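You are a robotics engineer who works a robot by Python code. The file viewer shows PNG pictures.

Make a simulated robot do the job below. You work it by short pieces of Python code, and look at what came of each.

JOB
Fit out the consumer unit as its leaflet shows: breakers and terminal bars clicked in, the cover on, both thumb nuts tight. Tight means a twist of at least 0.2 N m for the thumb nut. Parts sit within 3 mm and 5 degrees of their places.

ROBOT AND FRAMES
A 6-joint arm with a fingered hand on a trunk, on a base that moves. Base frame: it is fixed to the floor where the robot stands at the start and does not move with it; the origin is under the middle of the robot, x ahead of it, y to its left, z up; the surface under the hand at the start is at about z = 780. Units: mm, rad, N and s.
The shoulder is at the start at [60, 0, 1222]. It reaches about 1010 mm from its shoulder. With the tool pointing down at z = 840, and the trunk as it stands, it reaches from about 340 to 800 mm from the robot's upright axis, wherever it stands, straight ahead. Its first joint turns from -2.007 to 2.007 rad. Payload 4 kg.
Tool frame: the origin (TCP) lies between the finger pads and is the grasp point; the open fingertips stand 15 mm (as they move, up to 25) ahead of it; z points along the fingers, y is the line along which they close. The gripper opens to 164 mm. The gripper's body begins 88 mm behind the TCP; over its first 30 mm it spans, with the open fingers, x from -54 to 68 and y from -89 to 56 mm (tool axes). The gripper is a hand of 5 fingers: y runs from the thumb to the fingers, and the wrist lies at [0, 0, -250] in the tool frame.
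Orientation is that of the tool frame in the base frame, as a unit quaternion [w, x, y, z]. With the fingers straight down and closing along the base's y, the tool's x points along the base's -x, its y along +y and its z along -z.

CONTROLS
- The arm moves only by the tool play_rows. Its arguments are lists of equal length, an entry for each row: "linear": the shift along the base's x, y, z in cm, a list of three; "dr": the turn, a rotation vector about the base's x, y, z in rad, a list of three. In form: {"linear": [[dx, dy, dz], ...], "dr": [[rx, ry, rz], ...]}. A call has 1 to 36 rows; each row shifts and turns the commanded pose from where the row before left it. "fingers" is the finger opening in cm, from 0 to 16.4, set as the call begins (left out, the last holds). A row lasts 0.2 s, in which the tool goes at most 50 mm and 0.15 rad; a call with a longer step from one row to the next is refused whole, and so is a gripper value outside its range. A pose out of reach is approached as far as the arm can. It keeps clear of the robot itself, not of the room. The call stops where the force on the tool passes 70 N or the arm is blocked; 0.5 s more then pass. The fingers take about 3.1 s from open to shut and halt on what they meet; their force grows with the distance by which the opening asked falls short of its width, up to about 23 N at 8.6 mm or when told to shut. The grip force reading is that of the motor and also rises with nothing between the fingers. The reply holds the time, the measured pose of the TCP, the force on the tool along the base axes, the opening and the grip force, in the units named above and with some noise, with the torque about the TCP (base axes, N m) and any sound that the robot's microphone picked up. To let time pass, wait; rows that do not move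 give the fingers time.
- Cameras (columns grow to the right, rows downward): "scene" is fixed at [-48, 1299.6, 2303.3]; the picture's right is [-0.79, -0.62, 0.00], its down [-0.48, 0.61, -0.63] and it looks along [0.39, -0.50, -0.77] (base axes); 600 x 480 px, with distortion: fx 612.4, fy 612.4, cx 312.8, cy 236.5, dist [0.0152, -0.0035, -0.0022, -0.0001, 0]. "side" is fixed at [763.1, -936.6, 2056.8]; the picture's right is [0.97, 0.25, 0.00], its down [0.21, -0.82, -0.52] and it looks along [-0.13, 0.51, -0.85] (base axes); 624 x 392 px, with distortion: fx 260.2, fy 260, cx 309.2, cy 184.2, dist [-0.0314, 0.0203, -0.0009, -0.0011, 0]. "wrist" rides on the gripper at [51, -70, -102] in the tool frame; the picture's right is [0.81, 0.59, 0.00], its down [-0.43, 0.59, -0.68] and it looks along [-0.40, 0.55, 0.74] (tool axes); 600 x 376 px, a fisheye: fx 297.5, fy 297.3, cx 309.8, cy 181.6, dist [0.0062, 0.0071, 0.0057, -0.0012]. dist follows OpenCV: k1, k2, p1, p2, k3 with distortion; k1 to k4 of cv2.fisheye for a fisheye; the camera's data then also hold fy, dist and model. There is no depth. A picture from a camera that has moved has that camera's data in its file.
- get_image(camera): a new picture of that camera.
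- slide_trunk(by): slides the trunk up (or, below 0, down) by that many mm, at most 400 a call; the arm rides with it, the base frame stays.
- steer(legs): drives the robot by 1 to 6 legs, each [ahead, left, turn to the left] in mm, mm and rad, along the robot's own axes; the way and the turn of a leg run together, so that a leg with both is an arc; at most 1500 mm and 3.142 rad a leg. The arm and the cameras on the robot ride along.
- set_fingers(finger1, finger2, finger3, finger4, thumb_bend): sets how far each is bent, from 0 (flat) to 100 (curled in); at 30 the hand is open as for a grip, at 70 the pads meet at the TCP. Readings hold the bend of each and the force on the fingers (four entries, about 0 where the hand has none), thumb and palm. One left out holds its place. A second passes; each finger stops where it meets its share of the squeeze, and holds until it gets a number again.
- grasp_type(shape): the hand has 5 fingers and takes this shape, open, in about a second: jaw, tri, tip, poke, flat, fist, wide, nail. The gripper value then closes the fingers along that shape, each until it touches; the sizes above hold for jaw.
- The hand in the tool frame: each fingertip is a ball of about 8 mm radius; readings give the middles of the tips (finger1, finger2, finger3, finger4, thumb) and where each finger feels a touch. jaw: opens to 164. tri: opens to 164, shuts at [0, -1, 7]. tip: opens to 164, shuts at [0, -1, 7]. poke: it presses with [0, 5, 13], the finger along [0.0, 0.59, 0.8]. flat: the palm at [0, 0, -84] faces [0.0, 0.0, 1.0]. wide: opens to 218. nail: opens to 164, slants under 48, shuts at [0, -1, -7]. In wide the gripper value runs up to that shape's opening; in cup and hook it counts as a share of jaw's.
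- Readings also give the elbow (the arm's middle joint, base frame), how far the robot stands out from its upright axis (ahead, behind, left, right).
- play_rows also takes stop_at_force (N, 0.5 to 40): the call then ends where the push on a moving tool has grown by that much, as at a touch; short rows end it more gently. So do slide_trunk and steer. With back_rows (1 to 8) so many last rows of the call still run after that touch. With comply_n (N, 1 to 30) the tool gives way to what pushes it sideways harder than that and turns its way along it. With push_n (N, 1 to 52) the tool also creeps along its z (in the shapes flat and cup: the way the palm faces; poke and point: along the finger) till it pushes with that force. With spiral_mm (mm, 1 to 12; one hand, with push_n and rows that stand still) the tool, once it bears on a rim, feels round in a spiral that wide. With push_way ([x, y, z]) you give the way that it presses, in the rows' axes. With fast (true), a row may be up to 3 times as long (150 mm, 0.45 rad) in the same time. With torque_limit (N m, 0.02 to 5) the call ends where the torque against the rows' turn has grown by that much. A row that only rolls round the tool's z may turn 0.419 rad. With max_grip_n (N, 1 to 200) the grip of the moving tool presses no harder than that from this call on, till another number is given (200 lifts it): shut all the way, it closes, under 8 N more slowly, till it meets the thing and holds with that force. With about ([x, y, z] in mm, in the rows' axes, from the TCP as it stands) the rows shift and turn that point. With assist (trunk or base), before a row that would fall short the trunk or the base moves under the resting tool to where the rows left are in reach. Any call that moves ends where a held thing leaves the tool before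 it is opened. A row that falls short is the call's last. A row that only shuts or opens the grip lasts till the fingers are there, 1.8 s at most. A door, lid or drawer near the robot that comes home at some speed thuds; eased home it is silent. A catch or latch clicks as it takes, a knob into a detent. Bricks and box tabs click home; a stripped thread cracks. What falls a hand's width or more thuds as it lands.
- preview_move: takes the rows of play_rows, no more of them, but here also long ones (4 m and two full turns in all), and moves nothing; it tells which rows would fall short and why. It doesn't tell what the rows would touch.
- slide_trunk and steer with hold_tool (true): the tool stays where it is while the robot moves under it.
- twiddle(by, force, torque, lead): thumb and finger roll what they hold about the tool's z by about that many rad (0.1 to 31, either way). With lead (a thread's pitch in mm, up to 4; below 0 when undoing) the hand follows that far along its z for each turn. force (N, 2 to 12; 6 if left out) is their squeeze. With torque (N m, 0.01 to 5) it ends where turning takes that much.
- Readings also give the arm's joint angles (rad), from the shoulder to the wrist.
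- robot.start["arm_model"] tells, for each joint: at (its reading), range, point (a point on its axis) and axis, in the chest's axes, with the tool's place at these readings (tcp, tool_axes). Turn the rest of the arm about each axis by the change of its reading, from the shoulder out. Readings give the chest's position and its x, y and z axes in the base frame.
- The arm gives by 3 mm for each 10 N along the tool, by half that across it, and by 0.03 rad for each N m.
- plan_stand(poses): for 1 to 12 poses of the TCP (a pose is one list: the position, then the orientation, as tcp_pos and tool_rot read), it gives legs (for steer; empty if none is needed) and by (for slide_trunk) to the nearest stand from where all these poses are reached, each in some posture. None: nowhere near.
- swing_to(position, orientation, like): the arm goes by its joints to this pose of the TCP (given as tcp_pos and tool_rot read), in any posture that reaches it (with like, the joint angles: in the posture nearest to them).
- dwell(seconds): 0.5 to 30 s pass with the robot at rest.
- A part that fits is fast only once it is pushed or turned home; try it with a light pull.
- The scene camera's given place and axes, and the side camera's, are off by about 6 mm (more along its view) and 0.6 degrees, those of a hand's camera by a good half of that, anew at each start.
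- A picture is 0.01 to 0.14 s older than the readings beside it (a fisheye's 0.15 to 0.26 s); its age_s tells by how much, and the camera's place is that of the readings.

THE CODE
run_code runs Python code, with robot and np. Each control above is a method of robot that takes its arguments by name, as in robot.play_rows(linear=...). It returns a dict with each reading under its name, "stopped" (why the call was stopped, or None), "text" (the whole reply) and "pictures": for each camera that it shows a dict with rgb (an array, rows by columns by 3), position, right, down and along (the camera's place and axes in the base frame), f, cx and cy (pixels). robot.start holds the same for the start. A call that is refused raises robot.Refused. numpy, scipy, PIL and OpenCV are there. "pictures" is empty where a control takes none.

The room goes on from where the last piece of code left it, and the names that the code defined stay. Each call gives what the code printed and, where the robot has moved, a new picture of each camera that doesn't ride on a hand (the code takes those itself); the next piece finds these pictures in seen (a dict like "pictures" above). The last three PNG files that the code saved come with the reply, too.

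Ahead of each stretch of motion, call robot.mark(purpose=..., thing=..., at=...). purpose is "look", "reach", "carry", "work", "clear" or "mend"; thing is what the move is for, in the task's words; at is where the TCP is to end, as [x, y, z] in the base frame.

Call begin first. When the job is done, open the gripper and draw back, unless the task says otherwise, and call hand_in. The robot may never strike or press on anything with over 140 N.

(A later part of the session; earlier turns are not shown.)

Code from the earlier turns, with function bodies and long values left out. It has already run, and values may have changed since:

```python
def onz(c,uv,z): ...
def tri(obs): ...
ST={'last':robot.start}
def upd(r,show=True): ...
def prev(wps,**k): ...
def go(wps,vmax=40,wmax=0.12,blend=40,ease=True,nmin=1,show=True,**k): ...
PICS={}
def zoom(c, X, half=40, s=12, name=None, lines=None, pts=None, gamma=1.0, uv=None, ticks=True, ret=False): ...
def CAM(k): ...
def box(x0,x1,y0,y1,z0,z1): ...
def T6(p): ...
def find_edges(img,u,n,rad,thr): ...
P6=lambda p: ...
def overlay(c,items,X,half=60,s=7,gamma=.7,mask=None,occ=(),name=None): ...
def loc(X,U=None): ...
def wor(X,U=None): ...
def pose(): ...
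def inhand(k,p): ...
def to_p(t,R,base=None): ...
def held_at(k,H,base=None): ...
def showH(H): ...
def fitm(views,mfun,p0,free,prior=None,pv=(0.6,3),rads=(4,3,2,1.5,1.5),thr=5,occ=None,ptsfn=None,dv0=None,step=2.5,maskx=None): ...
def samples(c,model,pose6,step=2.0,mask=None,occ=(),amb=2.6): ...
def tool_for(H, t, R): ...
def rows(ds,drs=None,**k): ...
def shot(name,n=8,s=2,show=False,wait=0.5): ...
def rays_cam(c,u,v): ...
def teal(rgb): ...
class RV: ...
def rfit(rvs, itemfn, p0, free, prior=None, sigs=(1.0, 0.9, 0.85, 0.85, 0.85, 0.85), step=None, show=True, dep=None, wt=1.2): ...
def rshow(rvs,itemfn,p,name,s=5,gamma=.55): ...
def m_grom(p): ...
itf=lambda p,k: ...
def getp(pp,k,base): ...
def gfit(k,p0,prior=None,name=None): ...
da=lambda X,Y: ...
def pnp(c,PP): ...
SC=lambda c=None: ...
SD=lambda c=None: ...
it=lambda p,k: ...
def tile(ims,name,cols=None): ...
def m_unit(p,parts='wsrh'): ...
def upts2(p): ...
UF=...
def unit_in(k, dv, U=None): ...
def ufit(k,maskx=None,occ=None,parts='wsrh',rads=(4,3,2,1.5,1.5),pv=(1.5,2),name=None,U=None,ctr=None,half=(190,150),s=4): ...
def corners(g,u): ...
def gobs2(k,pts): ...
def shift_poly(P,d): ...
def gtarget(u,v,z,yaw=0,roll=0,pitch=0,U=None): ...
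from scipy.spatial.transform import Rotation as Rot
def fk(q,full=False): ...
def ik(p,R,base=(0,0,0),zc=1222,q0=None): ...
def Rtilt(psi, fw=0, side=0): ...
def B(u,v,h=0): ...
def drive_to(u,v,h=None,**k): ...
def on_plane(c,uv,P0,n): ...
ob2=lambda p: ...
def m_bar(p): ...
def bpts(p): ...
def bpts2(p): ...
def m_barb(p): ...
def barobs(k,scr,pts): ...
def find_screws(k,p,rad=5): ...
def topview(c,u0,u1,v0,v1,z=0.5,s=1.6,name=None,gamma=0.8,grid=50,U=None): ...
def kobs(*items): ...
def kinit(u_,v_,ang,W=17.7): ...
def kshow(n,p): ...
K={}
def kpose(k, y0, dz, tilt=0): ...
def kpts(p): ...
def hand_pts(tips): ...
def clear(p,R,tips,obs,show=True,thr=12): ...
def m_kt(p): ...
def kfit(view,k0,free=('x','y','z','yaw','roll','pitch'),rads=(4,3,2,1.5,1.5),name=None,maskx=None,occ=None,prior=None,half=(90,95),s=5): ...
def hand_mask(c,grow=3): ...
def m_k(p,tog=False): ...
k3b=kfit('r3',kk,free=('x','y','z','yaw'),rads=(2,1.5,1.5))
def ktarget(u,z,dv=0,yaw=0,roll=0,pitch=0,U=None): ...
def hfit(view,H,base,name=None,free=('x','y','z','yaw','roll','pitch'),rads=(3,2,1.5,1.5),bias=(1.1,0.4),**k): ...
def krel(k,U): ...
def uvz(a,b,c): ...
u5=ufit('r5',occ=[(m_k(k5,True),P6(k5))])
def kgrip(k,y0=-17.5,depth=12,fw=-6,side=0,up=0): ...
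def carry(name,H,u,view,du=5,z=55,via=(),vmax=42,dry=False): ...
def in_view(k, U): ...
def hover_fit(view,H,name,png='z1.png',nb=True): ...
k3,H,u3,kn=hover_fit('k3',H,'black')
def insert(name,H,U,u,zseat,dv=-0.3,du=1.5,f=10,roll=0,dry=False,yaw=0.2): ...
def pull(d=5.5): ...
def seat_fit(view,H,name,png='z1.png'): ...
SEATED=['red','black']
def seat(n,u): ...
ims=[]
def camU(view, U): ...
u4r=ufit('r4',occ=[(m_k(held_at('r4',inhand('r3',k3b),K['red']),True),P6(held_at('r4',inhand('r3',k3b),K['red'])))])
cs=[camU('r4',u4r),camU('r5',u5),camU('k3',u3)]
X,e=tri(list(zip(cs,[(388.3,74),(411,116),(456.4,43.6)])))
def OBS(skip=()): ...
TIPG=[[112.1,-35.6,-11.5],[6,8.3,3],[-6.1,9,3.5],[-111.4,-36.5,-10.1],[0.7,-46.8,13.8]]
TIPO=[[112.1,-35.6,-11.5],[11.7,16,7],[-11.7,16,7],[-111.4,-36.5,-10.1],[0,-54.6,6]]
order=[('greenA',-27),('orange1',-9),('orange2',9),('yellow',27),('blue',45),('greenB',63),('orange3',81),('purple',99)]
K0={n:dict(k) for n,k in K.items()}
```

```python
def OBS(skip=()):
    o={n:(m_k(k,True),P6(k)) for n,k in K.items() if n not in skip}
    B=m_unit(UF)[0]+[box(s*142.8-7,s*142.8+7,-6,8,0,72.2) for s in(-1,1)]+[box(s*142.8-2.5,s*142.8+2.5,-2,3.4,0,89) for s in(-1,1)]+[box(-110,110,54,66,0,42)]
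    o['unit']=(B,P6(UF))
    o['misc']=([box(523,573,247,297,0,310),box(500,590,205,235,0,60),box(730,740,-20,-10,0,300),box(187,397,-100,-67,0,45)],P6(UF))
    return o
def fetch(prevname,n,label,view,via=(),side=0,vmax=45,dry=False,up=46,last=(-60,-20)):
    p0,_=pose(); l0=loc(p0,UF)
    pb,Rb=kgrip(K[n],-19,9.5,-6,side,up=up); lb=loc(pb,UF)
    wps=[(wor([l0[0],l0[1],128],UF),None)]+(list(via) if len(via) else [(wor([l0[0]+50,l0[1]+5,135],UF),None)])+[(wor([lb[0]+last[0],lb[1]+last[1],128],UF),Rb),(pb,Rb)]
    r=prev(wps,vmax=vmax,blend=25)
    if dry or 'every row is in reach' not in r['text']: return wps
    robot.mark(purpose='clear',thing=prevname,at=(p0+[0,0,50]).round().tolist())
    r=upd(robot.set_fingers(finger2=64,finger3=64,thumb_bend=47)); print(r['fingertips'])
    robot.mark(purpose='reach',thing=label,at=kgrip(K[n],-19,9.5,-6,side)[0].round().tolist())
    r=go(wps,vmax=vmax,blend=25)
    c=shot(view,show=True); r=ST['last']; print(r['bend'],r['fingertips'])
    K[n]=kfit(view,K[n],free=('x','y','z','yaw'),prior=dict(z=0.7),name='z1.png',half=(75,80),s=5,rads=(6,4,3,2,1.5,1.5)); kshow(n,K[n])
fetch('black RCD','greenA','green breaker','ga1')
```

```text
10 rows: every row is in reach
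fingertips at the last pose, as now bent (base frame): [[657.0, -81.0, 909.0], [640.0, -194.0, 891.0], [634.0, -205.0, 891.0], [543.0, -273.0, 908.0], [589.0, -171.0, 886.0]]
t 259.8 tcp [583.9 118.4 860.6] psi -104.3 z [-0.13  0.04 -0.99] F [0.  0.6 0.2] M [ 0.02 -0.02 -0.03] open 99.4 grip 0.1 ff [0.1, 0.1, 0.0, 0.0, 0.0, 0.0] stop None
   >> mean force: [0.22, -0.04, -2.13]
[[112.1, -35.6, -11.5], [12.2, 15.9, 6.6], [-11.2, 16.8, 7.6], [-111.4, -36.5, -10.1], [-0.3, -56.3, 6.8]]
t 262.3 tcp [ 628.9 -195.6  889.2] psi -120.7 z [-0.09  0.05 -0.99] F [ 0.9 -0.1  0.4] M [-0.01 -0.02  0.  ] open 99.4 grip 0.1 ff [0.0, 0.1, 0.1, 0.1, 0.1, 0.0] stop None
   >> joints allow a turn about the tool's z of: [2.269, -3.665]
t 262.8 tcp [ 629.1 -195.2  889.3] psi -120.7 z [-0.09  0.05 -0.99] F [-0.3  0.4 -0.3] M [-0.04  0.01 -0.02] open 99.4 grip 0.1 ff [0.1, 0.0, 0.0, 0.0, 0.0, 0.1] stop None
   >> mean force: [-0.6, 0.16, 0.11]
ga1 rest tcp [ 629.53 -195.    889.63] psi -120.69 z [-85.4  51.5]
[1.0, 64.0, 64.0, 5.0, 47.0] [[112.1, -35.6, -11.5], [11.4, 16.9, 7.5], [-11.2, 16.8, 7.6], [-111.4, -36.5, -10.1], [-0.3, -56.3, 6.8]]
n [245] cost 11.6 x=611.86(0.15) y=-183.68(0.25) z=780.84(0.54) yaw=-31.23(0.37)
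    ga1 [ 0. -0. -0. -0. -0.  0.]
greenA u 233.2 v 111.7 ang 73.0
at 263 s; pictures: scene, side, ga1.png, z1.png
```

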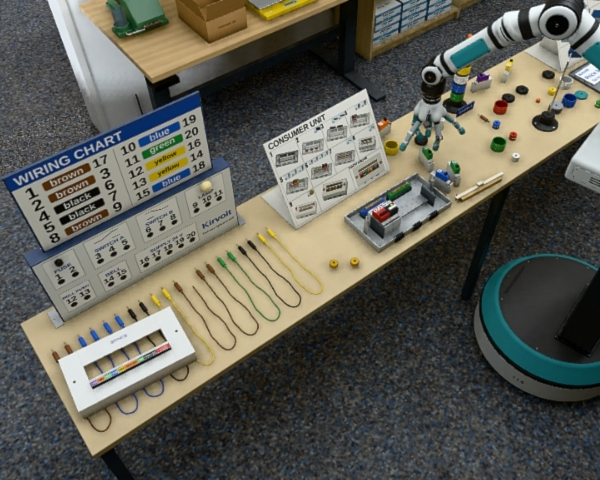

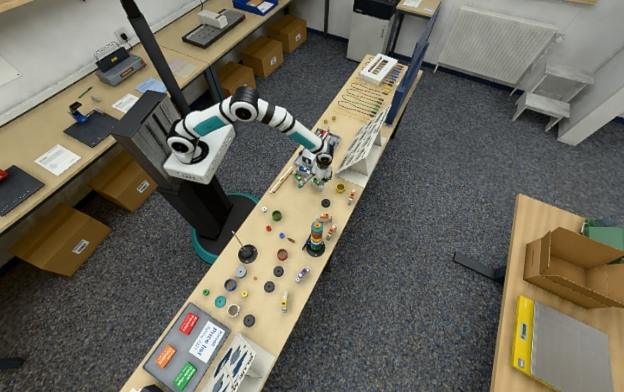

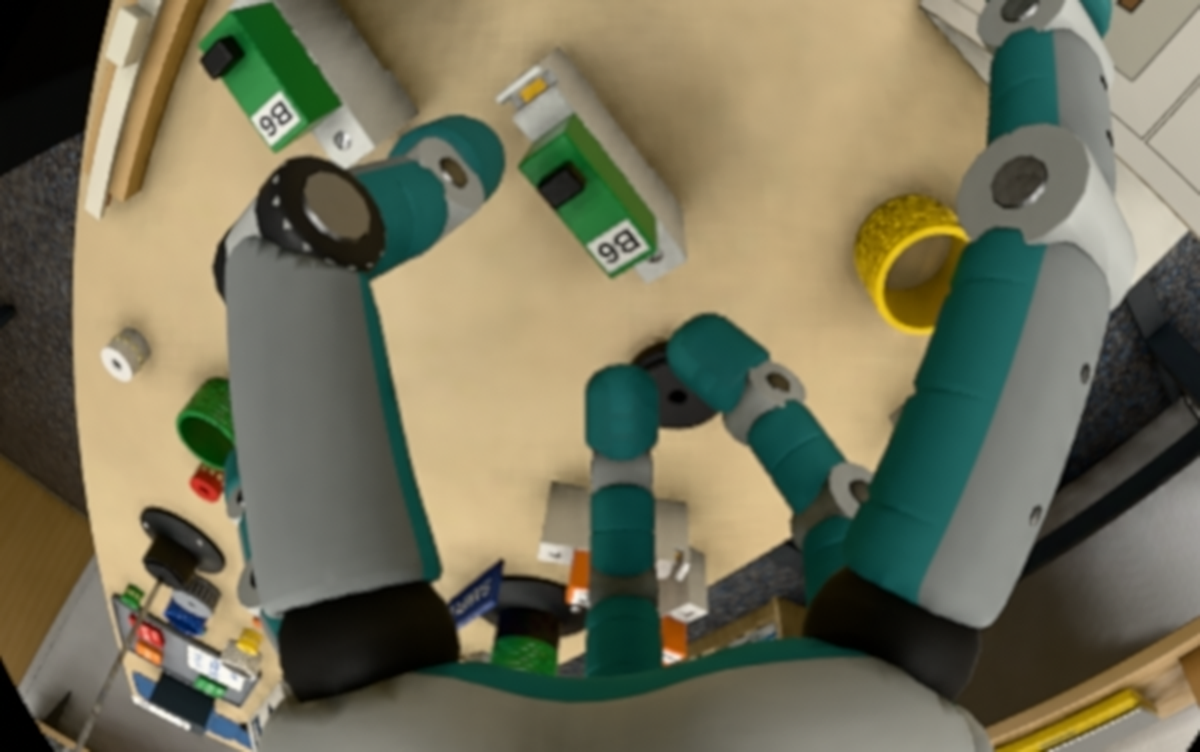

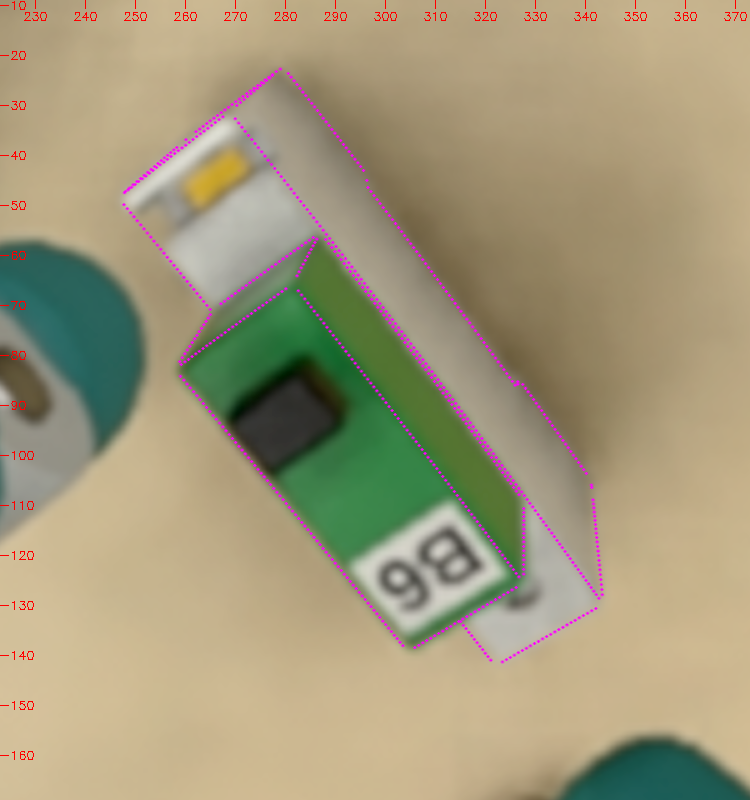

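```python
def take(n,label,view,side=0,y0=-19,depth=9.5,f=79,th=64):
    p,R=kgrip(K[n],y0,depth,-6,side); a=clear(p,R,TIPO,OBS([n]),thr=6)
    if a: return
    robot.mark(purpose='reach',thing=label,at=p.round().tolist())
    r=go([(p+[0,0,22],R),(p,R)],vmax=15,blend=10)
    if np.linalg.norm(r['wrist_force'])>4 or max(r['finger forces'])>3: print('contact!'); return
    r=upd(robot.set_fingers(finger2=f,finger3=f,thumb_bend=th)); print(r['bend'],r['fingertips'])
    c=shot(view,show=False,wait=0)
    kb,H=hfit(view,inhand(view,K[n]),K[n],name='z1.png',s=6,half=(80,90),prior=dict(pitch=2,roll=2))
    return H
H=take('greenA','green breaker','ga2')
```

```text
clear: []
t 264.2 tcp [ 629.6 -193.7  846. ] psi -121.2 z [-0.09  0.05 -0.99] F [ 0.5 -0.4 -0.6] M [-0.02  0.03  0.03] open 99.4 grip 0.0 ff [0.1, 0.0, 0.1, 0.0, 0.1, 0.0] stop None
   >> joints allow a turn about the tool's z of: [2.269, -3.665]
t 265.3 tcp [ 629.2 -193.3  846.8] psi -121.2 z [-0.1   0.06 -0.99] F [-1.7  0.1  3.2] M [ 0.12  0.23 -0.04] open 99.3 grip 13.1 ff [0.1, 7.6, 6.4, 0.0, 11.2, 0.0] stop None
   >> mean force: [-0.41, 0.47, 1.28] | touch: [-, [4.8, 4.7, 5.5], [-5.2, 5.0, 4.2], -, [-0.2, -40.5, 10.4]]
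[1.0, 70.0, 70.0, 5.0, 58.0] [[112.1, -35.6, -11.5], [7.9, 9.5, 2.5], [-7.3, 8.7, 2.6], [-111.4, -36.5, -10.1], [-0.8, -45.7, 12.4]]
ga2 rest tcp [ 629.93 -194.56  847.82] psi -121.28 z [-97.6  53.9]
n [145] cost 8.9 x=610.09(1.14) y=-184.38(1.17) z=781.05(1.97) yaw=-31.43(0.56) roll=-0.32(0.47) pitch=0.17(1.00)
    ga2 [ 0.  0. -0. -0. -0. -0.]
n [155] cost 8.2 x=609.90(0.32) y=-183.85(0.62) z=781.77(0.91) yaw=-32.44(0.50)
    ga2 [ 0. -0. -0. -0.  0.  0.]
in hand t [ -0.92 -15.19  68.17] rot(deg) [88.8   0.47 -6.22]
at 265 s; pictures: scene, side, z1.png
```

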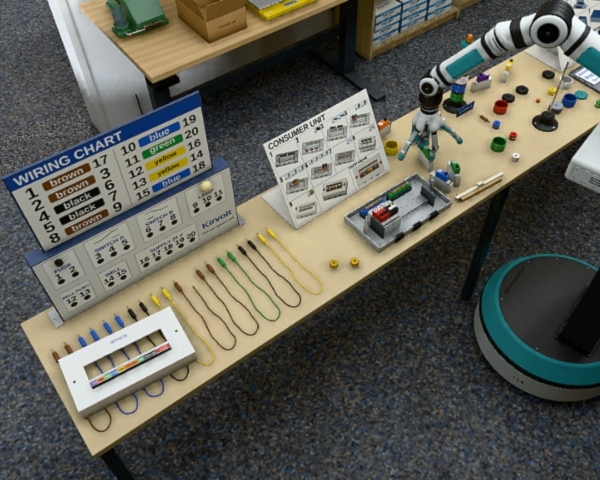

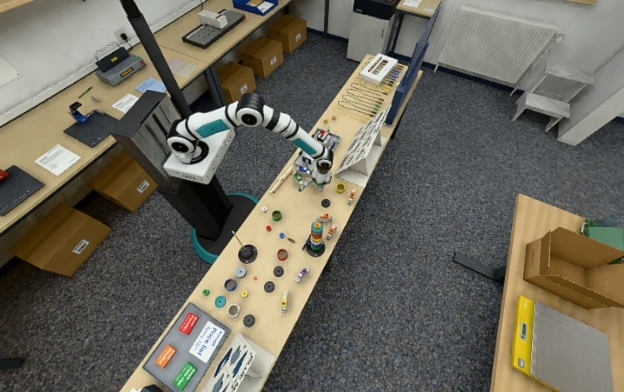

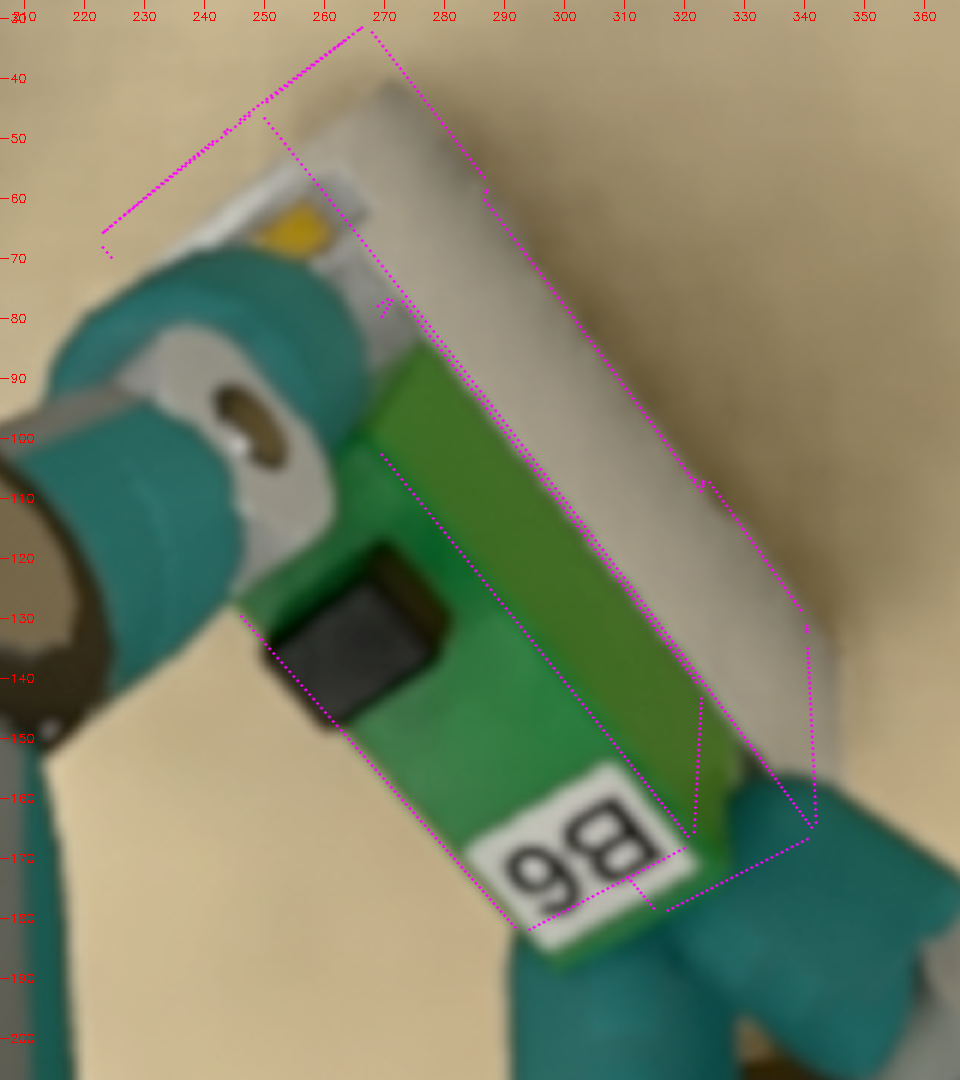

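```python
import io,contextlib
def quiet(f,*a,**k):
    s=io.StringIO()
    with contextlib.redirect_stdout(s): r=f(*a,**k)
    return r,s.getvalue()
def kscore(view,k,occ=()):
    c=CAM(view); tog=([box(-15.5,-7.5,-k['W']/2+1,k['W']/2-1,k['G'],k['G']+9)],P6(k))
    idx,fr,u,n=samples(c,m_k(k),P6(k),mask=hand_mask(c,2),occ=[tog]+list(occ),step=2.0)
    ok,off,g=find_edges(c['rgb'].astype(np.float32),u,n,1.5,5)
    return float((np.clip(g[ok]/20,.25,1)*np.exp(-(off[ok]/0.6)**2)).sum())
def hfit(view,H,base,name=None,occ=(),prior=None,starts=((0,0),(3,0),(-3,0),(3,-3),(0,-3),(0,3)),half=(80,90),s=6,bias=(0,0.3)):
    ST['thumbonly']=True; out=[]
    try:
        k0=held_at(view,H,base); t,R=T6(P6(k0))
        for dx,dp in starts:
            R2=R@Rot.from_rotvec([0,np.radians(dp),0]).as_matrix(); t2=t+R@[dx,0,55]-R2@[0,0,55]
            a,txt=quiet(kfit,view,to_p(t2,R2,base),rads=(4,3,2,1.5,1.5),occ=occ,prior=prior)
            out.append((kscore(view,a,occ),a,txt.split('\n')[0]))
        out.sort(key=lambda x:-x[0]); print('scores',[round(o[0],1) for o in out]); a=out[0][1]; print(out[0][2])
        if name: overlay(view,[(m_k(a),P6(a))],T6(P6(a))[1]@[0,0,42]+T6(P6(a))[0],half,s,0.8,name=name,mask=hand_mask(CAM(view),2))
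    finally: ST['thumbonly']=False
    H=inhand(view,a); showH(H); return a,H
kb,H=hfit('ga2',inhand('ga2',K['greenA']),K['greenA'],name='z1.png')
```

```text
scores [85.8, 85.4, 73.6, 70.3, 64.8, 63.9]
n [161] cost 6.4 x=615.91(0.58) y=-188.32(0.44) z=778.81(0.69) yaw=-31.06(0.42) roll=1.05(0.33) pitch=-3.22(0.86)
in hand t [-1.62 -7.44 70.28] rot(deg) [90.17  1.29 -9.62]
at 265 s; pictures: z1.png
```

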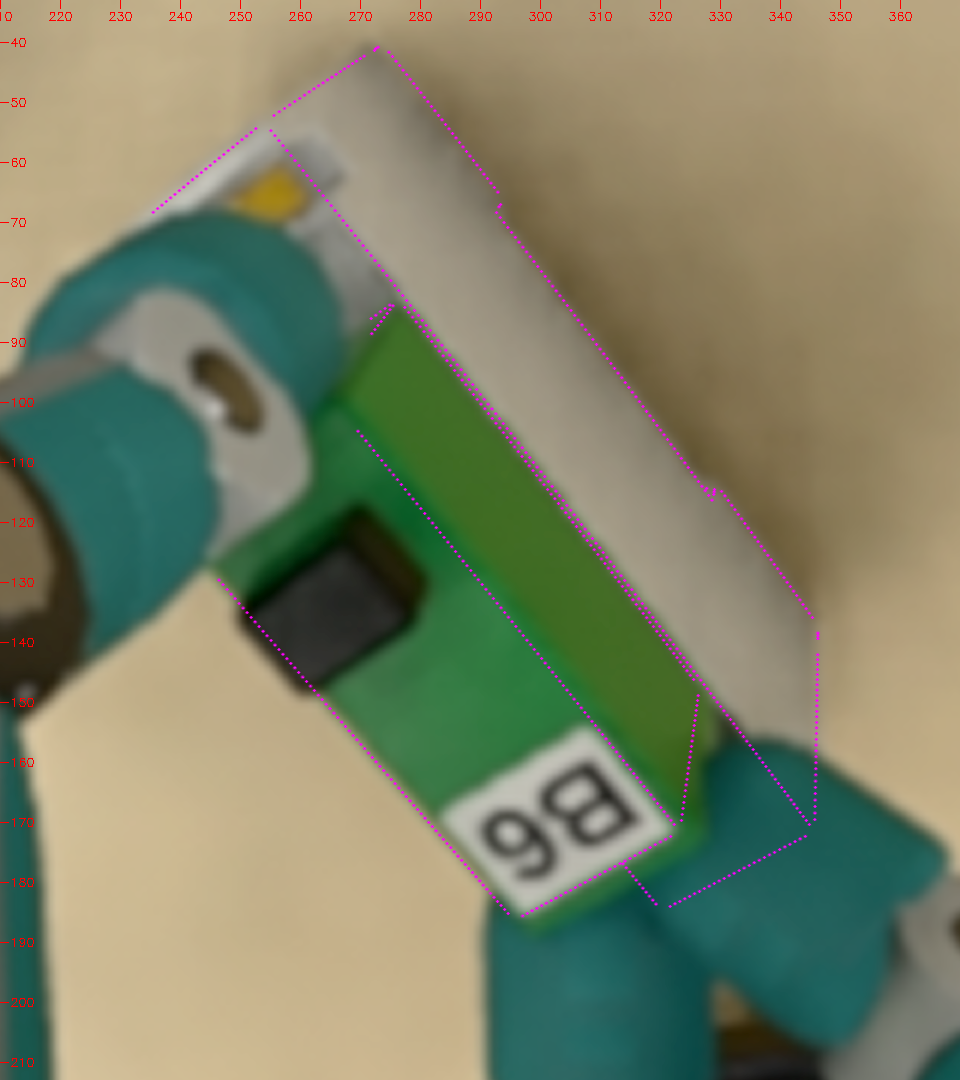

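```python
k=K['greenA']; t,R=T6(P6(k))
for uv in[(292.5,122),(313.5,108.5),(325,124),(304,137)]:
    print((R.T@(onz(CAM('ga1'),uv,k['z']+k['G'])-t)).round(2))
def m_k1(p):
    L,W,H,G=p['L']/2,p['W']/2,p['H'],p['G']; q=lambda n,d:p.get(n,d)
    tw=W-q('tm',3.5)
    B=[box(-L,L,-W,W,q('rd',4.2),H),box(-L,p['rf'],-W,W,0,q('rd',4.2)),box(p['rb'],L,-W,W,0,q('rd',4.2)),box(p['nf'],p['nb'],-W+q('nm',.5),W-q('nm',.5),H,G),box(q('t0',-14.5),q('t1',-6),-tw,tw,G,G+q('th',6.5))]
    a,b,w=q('l0',9),q('l1',20.5),W-q('lm',1.2); z=G+.05
    E=[((a,-w,z),(a,w,z)),((b,-w,z),(b,w,z)),((a,-w,z),(b,-w,z)),((a,w,z),(b,w,z))]
    return B,E
kk=dict(k); kk.update(tm=3.5,t0=-14.5,t1=-6,th=6.5,l0=9,l1=20.5,lm=1.2,nm=.5,rd=4.2)
kk,dv,C=fitm(['ga1','k1','k2'],m_k1,kk,['tm','t0','t1','th','l0','l1','lm','x','y','yaw'],prior=dict(tm=2,t0=2,t1=2,th=2,l0=2,l1=1,lm=1),pv=(1,2),rads=(3,2,1.5,1.5),step=1.5)
tile([overlay(c,[(m_k1(kk),P6(kk))],t+R@[0,0,55],(48,65),6,.8) for c in C],'z1.png')
```

```text
[ 8.67 -7.31 67.4 ]
[ 8.51  7.76 67.4 ]
[20.32  7.63 67.4 ]
[20.57 -7.67 67.4 ]
n [378, 333, 153] cost 33.2 tm=3.83(0.15) t0=-14.95(0.20) t1=-7.15(0.22) th=8.52(0.50) l0=8.78(0.20) l1=20.50(1.00) lm=1.20(1.00) x=612.83(0.63) y=-184.14(0.62) yaw=-30.78(0.18)
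    ga1 [ 0.83 -0.33  0.72 -0.08 -0.89 -0.1 ]
    k1 [ 0.55  0.06 -0.25 -0.03 -0.47 -0.19]
    k2 [-1.4   0.28  0.1  -0.35  0.83  0.38]
at 265 s; pictures: z1.png
```

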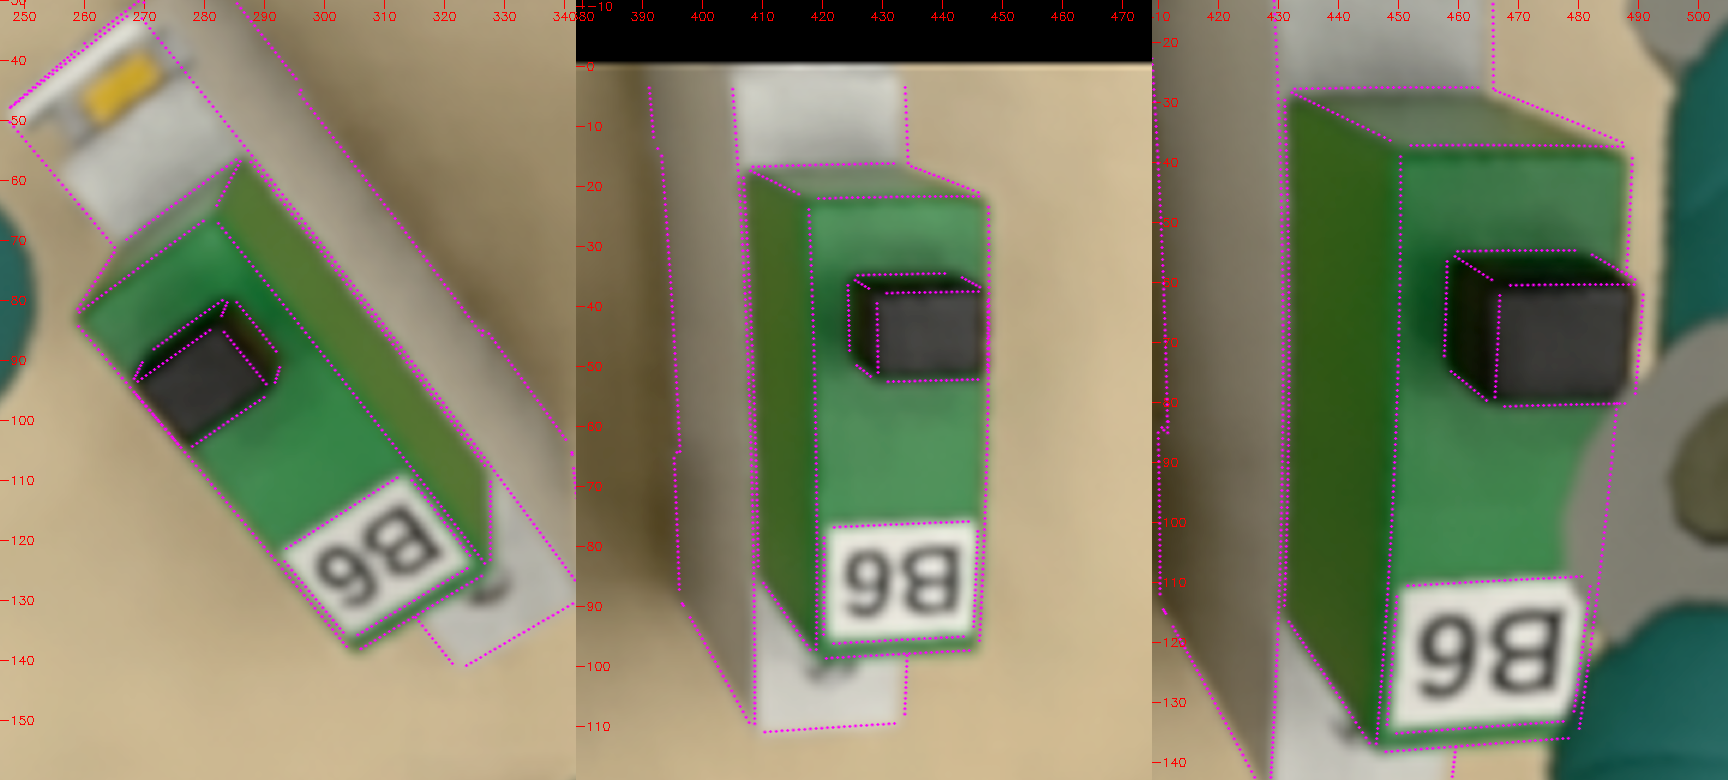

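```python
KX=dict(tm=3.83,t0=-14.95,t1=-7.15,th=8.5,l0=8.7,l1=20.5,lm=1.2,nm=.5,rd=4.2)
def m_kk(p):
    return m_k1({**KX,**p}) if p['W']<20 else m_k(p)
def ktog(k): return [] if k['W']<20 else [([box(-15.5,-7.5,-k['W']/2+1,k['W']/2-1,k['G'],k['G']+9)],P6(k))]
def kfit(view,k0,free=('x','y','z','yaw','roll','pitch'),rads=(4,3,2,1.5,1.5),name=None,maskx=None,occ=None,prior=None,half=(90,95),s=5):
    pr=dict(x=5,y=5,z=3,yaw=5,roll=5,pitch=5); pr.update(prior or {})
    p,dv,C=fitm([view],m_kk,k0,list(free),prior=pr,pv=(0.01,0.01),rads=rads,occ={view:ktog(k0)+list(occ or [])},maskx={view:maskx or []},step=2.0)
    if name: overlay(view,[(m_kk(p),P6(p))],T6(P6(p))[1]@[0,0,42]+T6(P6(p))[0],half,s,0.8,name=name,mask=hand_mask(CAM(view),2))
    return p
def kscore(view,k,occ=()):
    c=CAM(view)
    idx,fr,u,n=samples(c,m_kk(k),P6(k),mask=hand_mask(c,2),occ=ktog(k)+list(occ),step=2.0)
    ok,off,g=find_edges(c['rgb'].astype(np.float32),u,n,1.5,5)
    return float((np.clip(g[ok]/20,.25,1)*np.exp(-(off[ok]/0.6)**2)).sum())
def hfit(view,H,base,name=None,occ=(),prior=None,starts=((0,0),(2,0),(-2,0),(4,0),(2,-3),(0,3)),half=(80,90),s=6):
    ST['thumbonly']=True; out=[]
    try:
        k0=held_at(view,H,base); t,R=T6(P6(k0))
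        for dx,dp in starts:
            R2=R@Rot.from_rotvec([0,np.radians(dp),0]).as_matrix(); t2=t+R@[dx,0,55]-R2@[0,0,55]
            a,txt=quiet(kfit,view,to_p(t2,R2,base),rads=(4,3,2,1.5,1.5),occ=occ,prior=prior)
            out.append((kscore(view,a,occ),a,txt.split('\n')[0]))
        out.sort(key=lambda x:-x[0]); print('scores',[round(o[0],1) for o in out]); a=out[0][1]; print(out[0][2])
        if name: overlay(view,[(m_kk(a),P6(a))],T6(P6(a))[1]@[0,0,42]+T6(P6(a))[0],half,s,0.8,name=name,mask=hand_mask(CAM(view),2))
    finally: ST['thumbonly']=False
    H=inhand(view,a); showH(H); return a,H
kb,H=hfit('ga2',inhand('ga2',K['greenA']),K['greenA'],name='z1.png')
```

```text
scores [113.3, 112.9, 112.7, 85.9, 84.6, 65.1]
n [257] cost 11.0 x=615.48(0.42) y=-187.85(0.36) z=781.35(0.60) yaw=-31.01(0.39) roll=-0.17(0.27) pitch=-2.46(0.45)
in hand t [-1.45 -8.33 67.83] rot(deg) [90.23  0.07 -8.85]
at 265 s; pictures: z1.png
```

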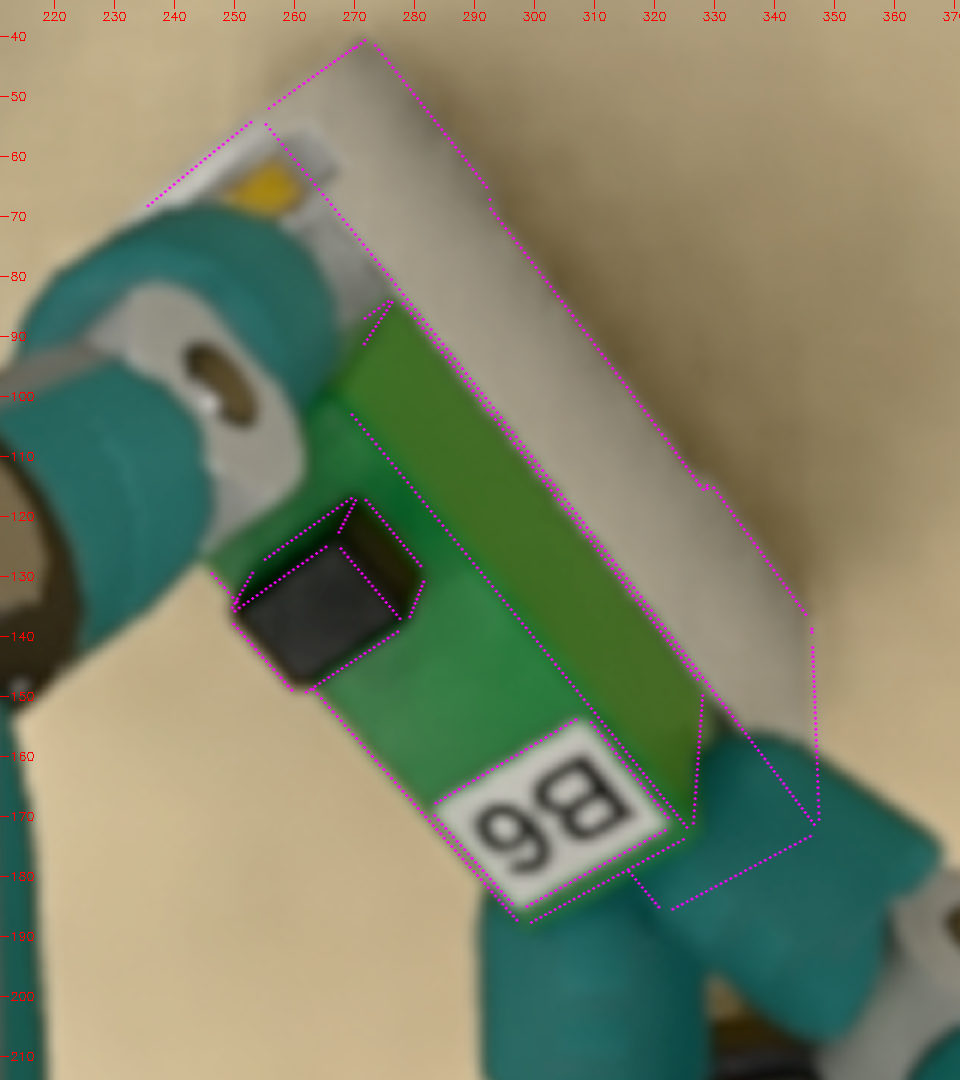

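```python
def carry(name,H,u,view,du=5,z=55,via=(),vmax=42,dry=False):
    p0,R_=pose(); l0=loc(p0,UF)
    pa,Ra=tool_for(H,*ktarget(u+du,z)); la=loc(pa,UF); zc=102+la[2]-z
    wps=[(wor([l0[0],l0[1],zc-10],UF),None)]+[(wor([a,b,zc+c],UF),Q) for a,b,c,Q in via]+[(wor([min(la[0]+55,l0[0]-20) if la[0]<40 else la[0]+14,la[1],zc],UF),Ra),(wor([la[0]+(8 if la[0]<40 else 3),la[1],la[2]+22],UF),Ra),(pa,Ra)]
    r=prev(wps,vmax=vmax,blend=25)
    if dry or 'every row is in reach' not in r['text']: return wps
    robot.mark(purpose='carry',thing=name,at=tool_for(H,*ktarget(u,14.2))[0].round().tolist())
    r=go(wps,vmax=vmax,blend=25)
    c=shot(view,show=True); r=ST['last']; print(r['bend'],r['fingertips'])
def hover_fit(view,H,name,png='z1.png',nb=True):
    occ=[(m_k(K[n],True),P6(K[n])) for n in SEATED]
    k,H=hfit(view,H,K[name],occ=occ[-1:])
    u=ufit(view,occ=occ+[(m_k(k,True),P6(k))])
    items=[(m_kk(k),P6(k)),(m_unit(u),P6(u))]; kn=None
    if nb:
        n=SEATED[-1]; kn=kfit(view,in_view(K[n],u),free=('x','y','z','yaw'),occ=[(m_k(k,True),P6(k)),(m_unit(u),P6(u))]+[(m_k(K[m],True),P6(in_view(K[m],u))) for m in SEATED[-3:-1]],rads=(3,2,1.5,1.5))
        print(n,end=' '); krel(kn,u); items.append((m_kk(kn),P6(kn)))
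    print(name,end=' '); l,rv=krel(k,u)
    overlay(view,items,onz(CAM(view),(325,105),850),(115,100),5,0.7,name=png)
    return k,H,u,kn
carry('green breaker',H,-27,'ga3')
k3,H,u3,kn=hover_fit('ga3',H,'greenA')
```

```text
12 rows: every row is in reach
fingertips at the last pose, as now bent (base frame): [[572.0, 207.0, 915.0], [586.0, 95.0, 894.0], [583.0, 82.0, 894.0], [516.0, -8.0, 914.0], [530.0, 102.0, 892.0]]
t 268.1 tcp [578.5  92.  899.1] psi -104.8 z [-0.15  0.04 -0.99] F [ 0.  -0.5 -0.8] M [ 0.   -0.03  0.01] open 99.3 grip 13.9 ff [0.0, 8.5, 7.2, 0.0, 11.5, 0.1] stop None
   >> touch: [-, [5.7, 4.5, 7.4], [-5.1, 4.4, 5.7], -, [0.3, -41.8, 9.5]] | joints allow a turn about the tool's z of: [2.094, -3.84]
t 268.6 tcp [578.5  91.9 899.1] psi -104.8 z [-0.14  0.04 -0.99] F [-0.9  0.7 -0.6] M [ 0.   -0.02  0.01] open 99.3 grip 13.6 ff [0.1, 8.5, 7.1, 0.0, 11.4, 0.0] stop None
   >> mean force: [0.08, 0.33, -0.95] | touch: [-, [5.4, 5.2, 6.7], [-5.4, 4.7, 5.5], -, [0.1, -41.1, 8.5]]
ga3 rest tcp [576.76  91.61 898.65] psi -104.89 z [-145.7   35.9]
[1.0, 70.0, 70.0, 5.0, 58.0] [[112.1, -35.6, -11.5], [5.6, 9.9, 3.1], [-5.7, 9.5, 2.6], [-111.4, -36.5, -10.1], [-0.8, -45.7, 12.4]]
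scores [98.8, 97.7, 91.5, 89.5, 79.5, 58.7]
n [206] cost 9.9 x=559.91(0.36) y=94.51(0.30) z=832.62(0.70) yaw=-14.12(0.33) roll=-0.35(0.31) pitch=-1.29(0.37)
in hand t [-1.34 -6.93 67.84] rot(deg) [90.75 -0.31 -9.92]
n [217] cost 7.6 
    ga3 [ 0.25 -0.16  0.65  0.13 -0.11 -0.31]
n [209] cost 9.5 x=566.14(0.14) y=124.07(0.23) z=794.79(0.55) yaw=-14.09(0.33)
    ga3 [-0.  0. -0. -0.  0.  0.]
black in unit: u -53.84 v -7.76 z 15.64  rot about u,v,z [ 0.  -0.   0.1]
greenA in unit: u -23.65 v -6.56 z 53.48  rot about u,v,z [ 1.31 -0.35  0.06]
at 269 s; pictures: scene, side, ga3.png, z1.png
```

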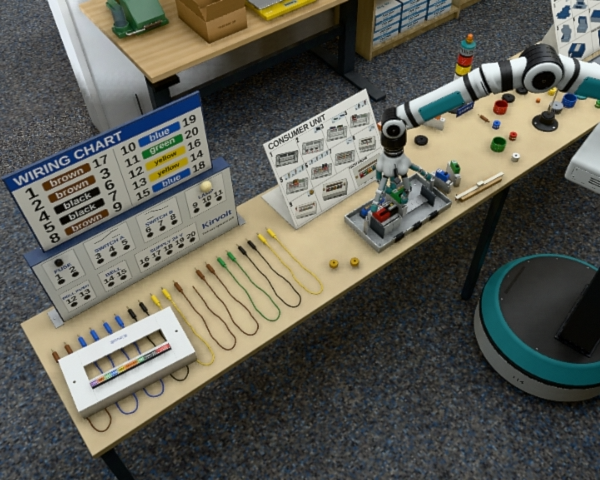

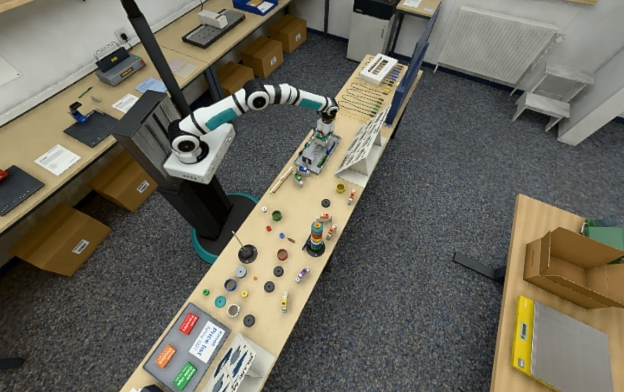

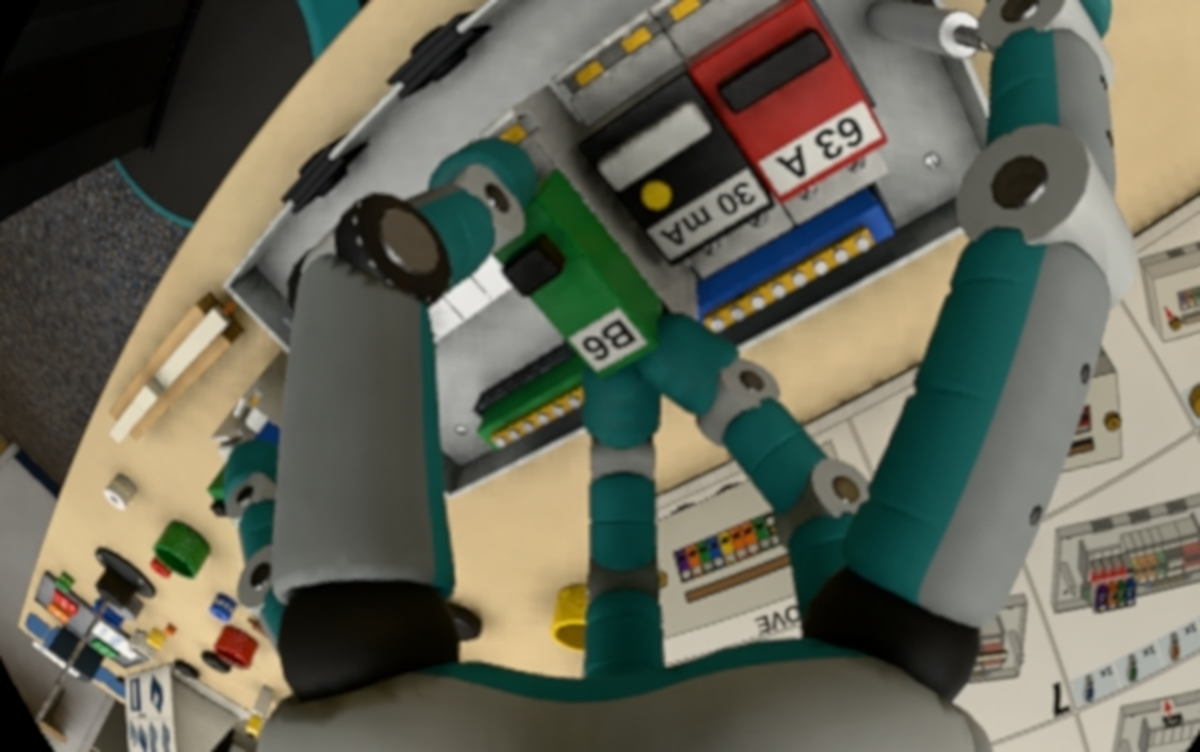

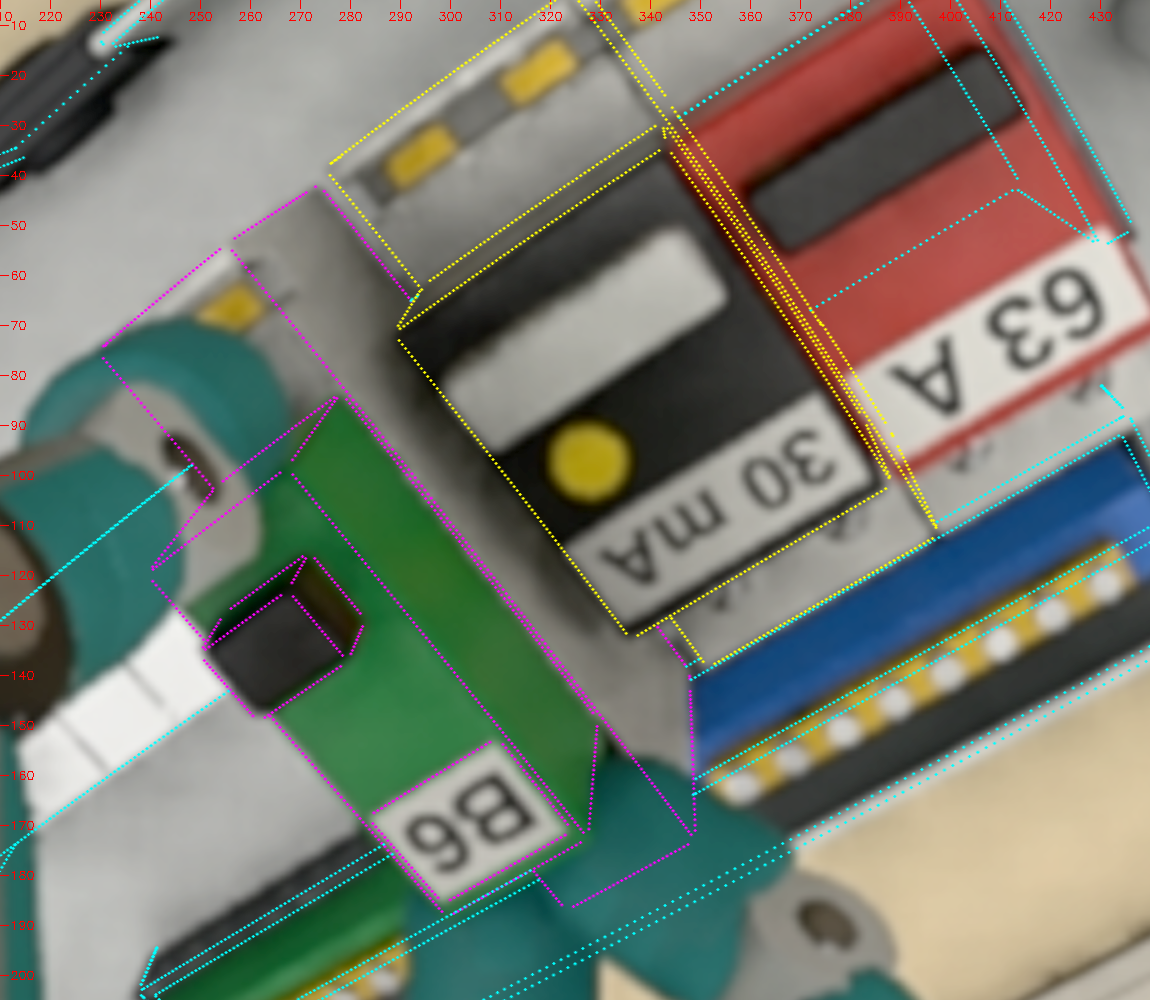

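```python
r=insert('green breaker',H,u3,-26.7,15.0,dv=-0.4)
```

```text
move [ -2.69   0.24 -32.87] turn [0.66 1.17 0.14]
t 269.9 tcp [576.2  92.8 864.7] psi -104.5 z [-0.16  0.05 -0.98] F [-0.4  0.3 -1.8] M [0. 0. 0.] open 99.3 grip 13.8 ff [0.1, 8.6, 7.3, 0.1, 11.5, 0.0] stop None
   >> touch: [-, [5.8, 5.0, 7.5], [-5.2, 5.4, 5.6], -, [-0.2, -40.5, 8.6]] | joints allow a turn about the tool's z of: [2.094, -3.84]
t 271.6 tcp [578.4  92.5 857.2] psi -104.5 z [-0.16  0.05 -0.98] F [2.  1.1 2. ] M [-0.02  0.03 -0.06] open 99.3 grip 14.7 ff [0.1, 9.1, 8.3, 0.0, 11.3, 0.0] stop stopped in row 6: the force on the tool changed by as much as was asked; the commanded pose now lies on the row's line, as far along as the tool got
   >> touch: [-, [6.1, 5.5, 7.3], [-5.2, 5.3, 4.6], -, [-1.0, -42.0, 8.5]] | joints allow a turn about the tool's z of: [2.094, -3.84] | heard: snap | stopped in row 6: the force on the tool changed by as much as was asked; the commanded pose now lies on the row's line, as far along as the tool got
at 272 s; pictures: scene, side
```

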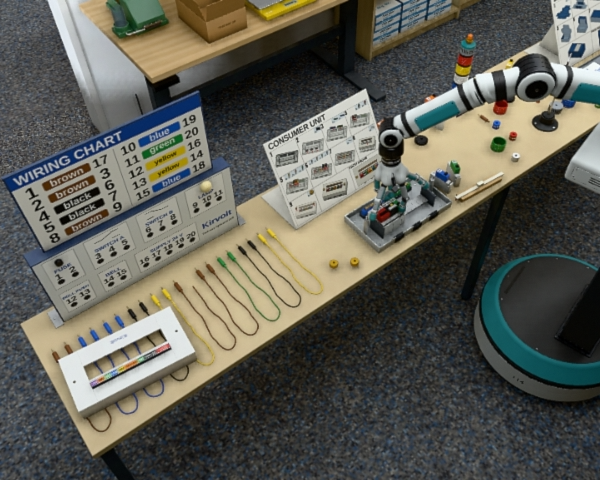

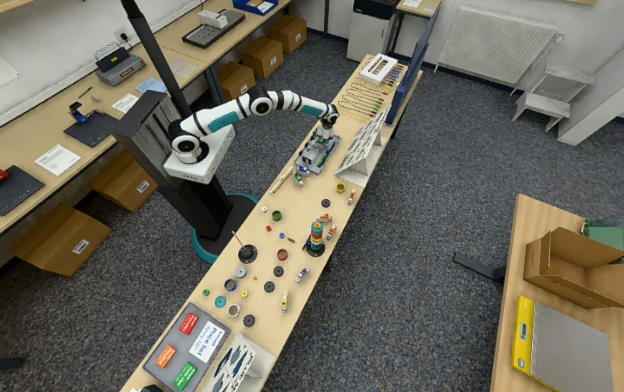

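```python
r=pull()
c=shot('ga4',wait=0)
def seat_fit(view,H,name,png='z1.png'):
    occ=[(m_k(K[n],True),P6(K[n])) for n in SEATED]; k0=held_at(view,H,K[name])
    u=ufit(view,occ=occ+[(m_k(k0,True),P6(k0))])
    occ=[(m_k(K[n],True),P6(in_view(K[n],u))) for n in SEATED[-3:]]+[(m_unit(u),P6(u))]
    k0.update(roll=0,pitch=0); t=T6(P6(held_at(view,H,K[name])))
    c=t[0]+t[1]@[0,0,60]; k0.update(x=c[0],y=c[1],z=c[2]-60)
    ST['thumbonly']=True
    try:
        k=kfit(view,k0,free=('x','y','z','yaw'),occ=occ,rads=(4,3,2,1.5,1.5))
        n=SEATED[-1]; kn=kfit(view,in_view(K[n],u),free=('x','y','z','yaw'),occ=[(m_k(k,True),P6(k))]+occ[:-2]+occ[-1:],rads=(3,2,1.5,1.5))
    finally: ST['thumbonly']=False
    print(n,end=' '); krel(kn,u); print(name,end=' '); krel(k,u)
    overlay(view,[(m_kk(k),P6(k)),(m_kk(kn),P6(kn))],onz(CAM(view),(310,115),850),(100,100),5,0.7,name=png)
    return k,u,kn
k4,u4,kn=seat_fit('ga4',H,'greenA')
zoom(PICS['k2'],None,(42,50),10,'z2.png',uv=(525,285),gamma=.8);
```

```text
t 272.5 tcp [577.9  92.8 859.4] psi -104.4 z [-0.16  0.05 -0.99] F [ 1.   2.1 -9.9] M [-0.08 -0.21 -0.09] open 99.5 grip 13.7 ff [0.1, 8.5, 7.5, 0.1, 10.9, 0.0] stop None
   >> mean force: [1.17, 2.03, -9.45] | touch: [-, [6.1, 6.1, 6.8], [-3.0, 6.7, 4.0], -, [0.2, -40.3, 10.0]] | joints allow a turn about the tool's z of: [2.094, -3.84]
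ga4 rest tcp [577.03  93.44 859.6 ] psi -104.57 z [-157.3   46.5]
n [237] cost 11.7 
    ga4 [-0.13 -0.45  0.99 -0.01  0.05 -0.61]
n [173] cost 8.7 x=559.97(0.20) y=96.95(0.39) z=792.48(0.71) yaw=-13.64(0.55)
    ga4 [-0.  0.  0. -0.  0.  0.]
n [286] cost 12.2 x=566.40(0.10) y=124.46(0.12) z=794.32(0.32) yaw=-13.87(0.24)
    ga4 [-0. -0. -0. -0.  0.  0.]
black in unit: u -53.91 v -7.93 z 15.51  rot about u,v,z [ 0.  -0.   0.3]
greenA in unit: u -25.66 v -7.43 z 13.66  rot about u,v,z [0.01 0.01 0.53]
z2.png origin (483, 235) scale 10
at 273 s; pictures: scene, side, z1.png, z2.png
```

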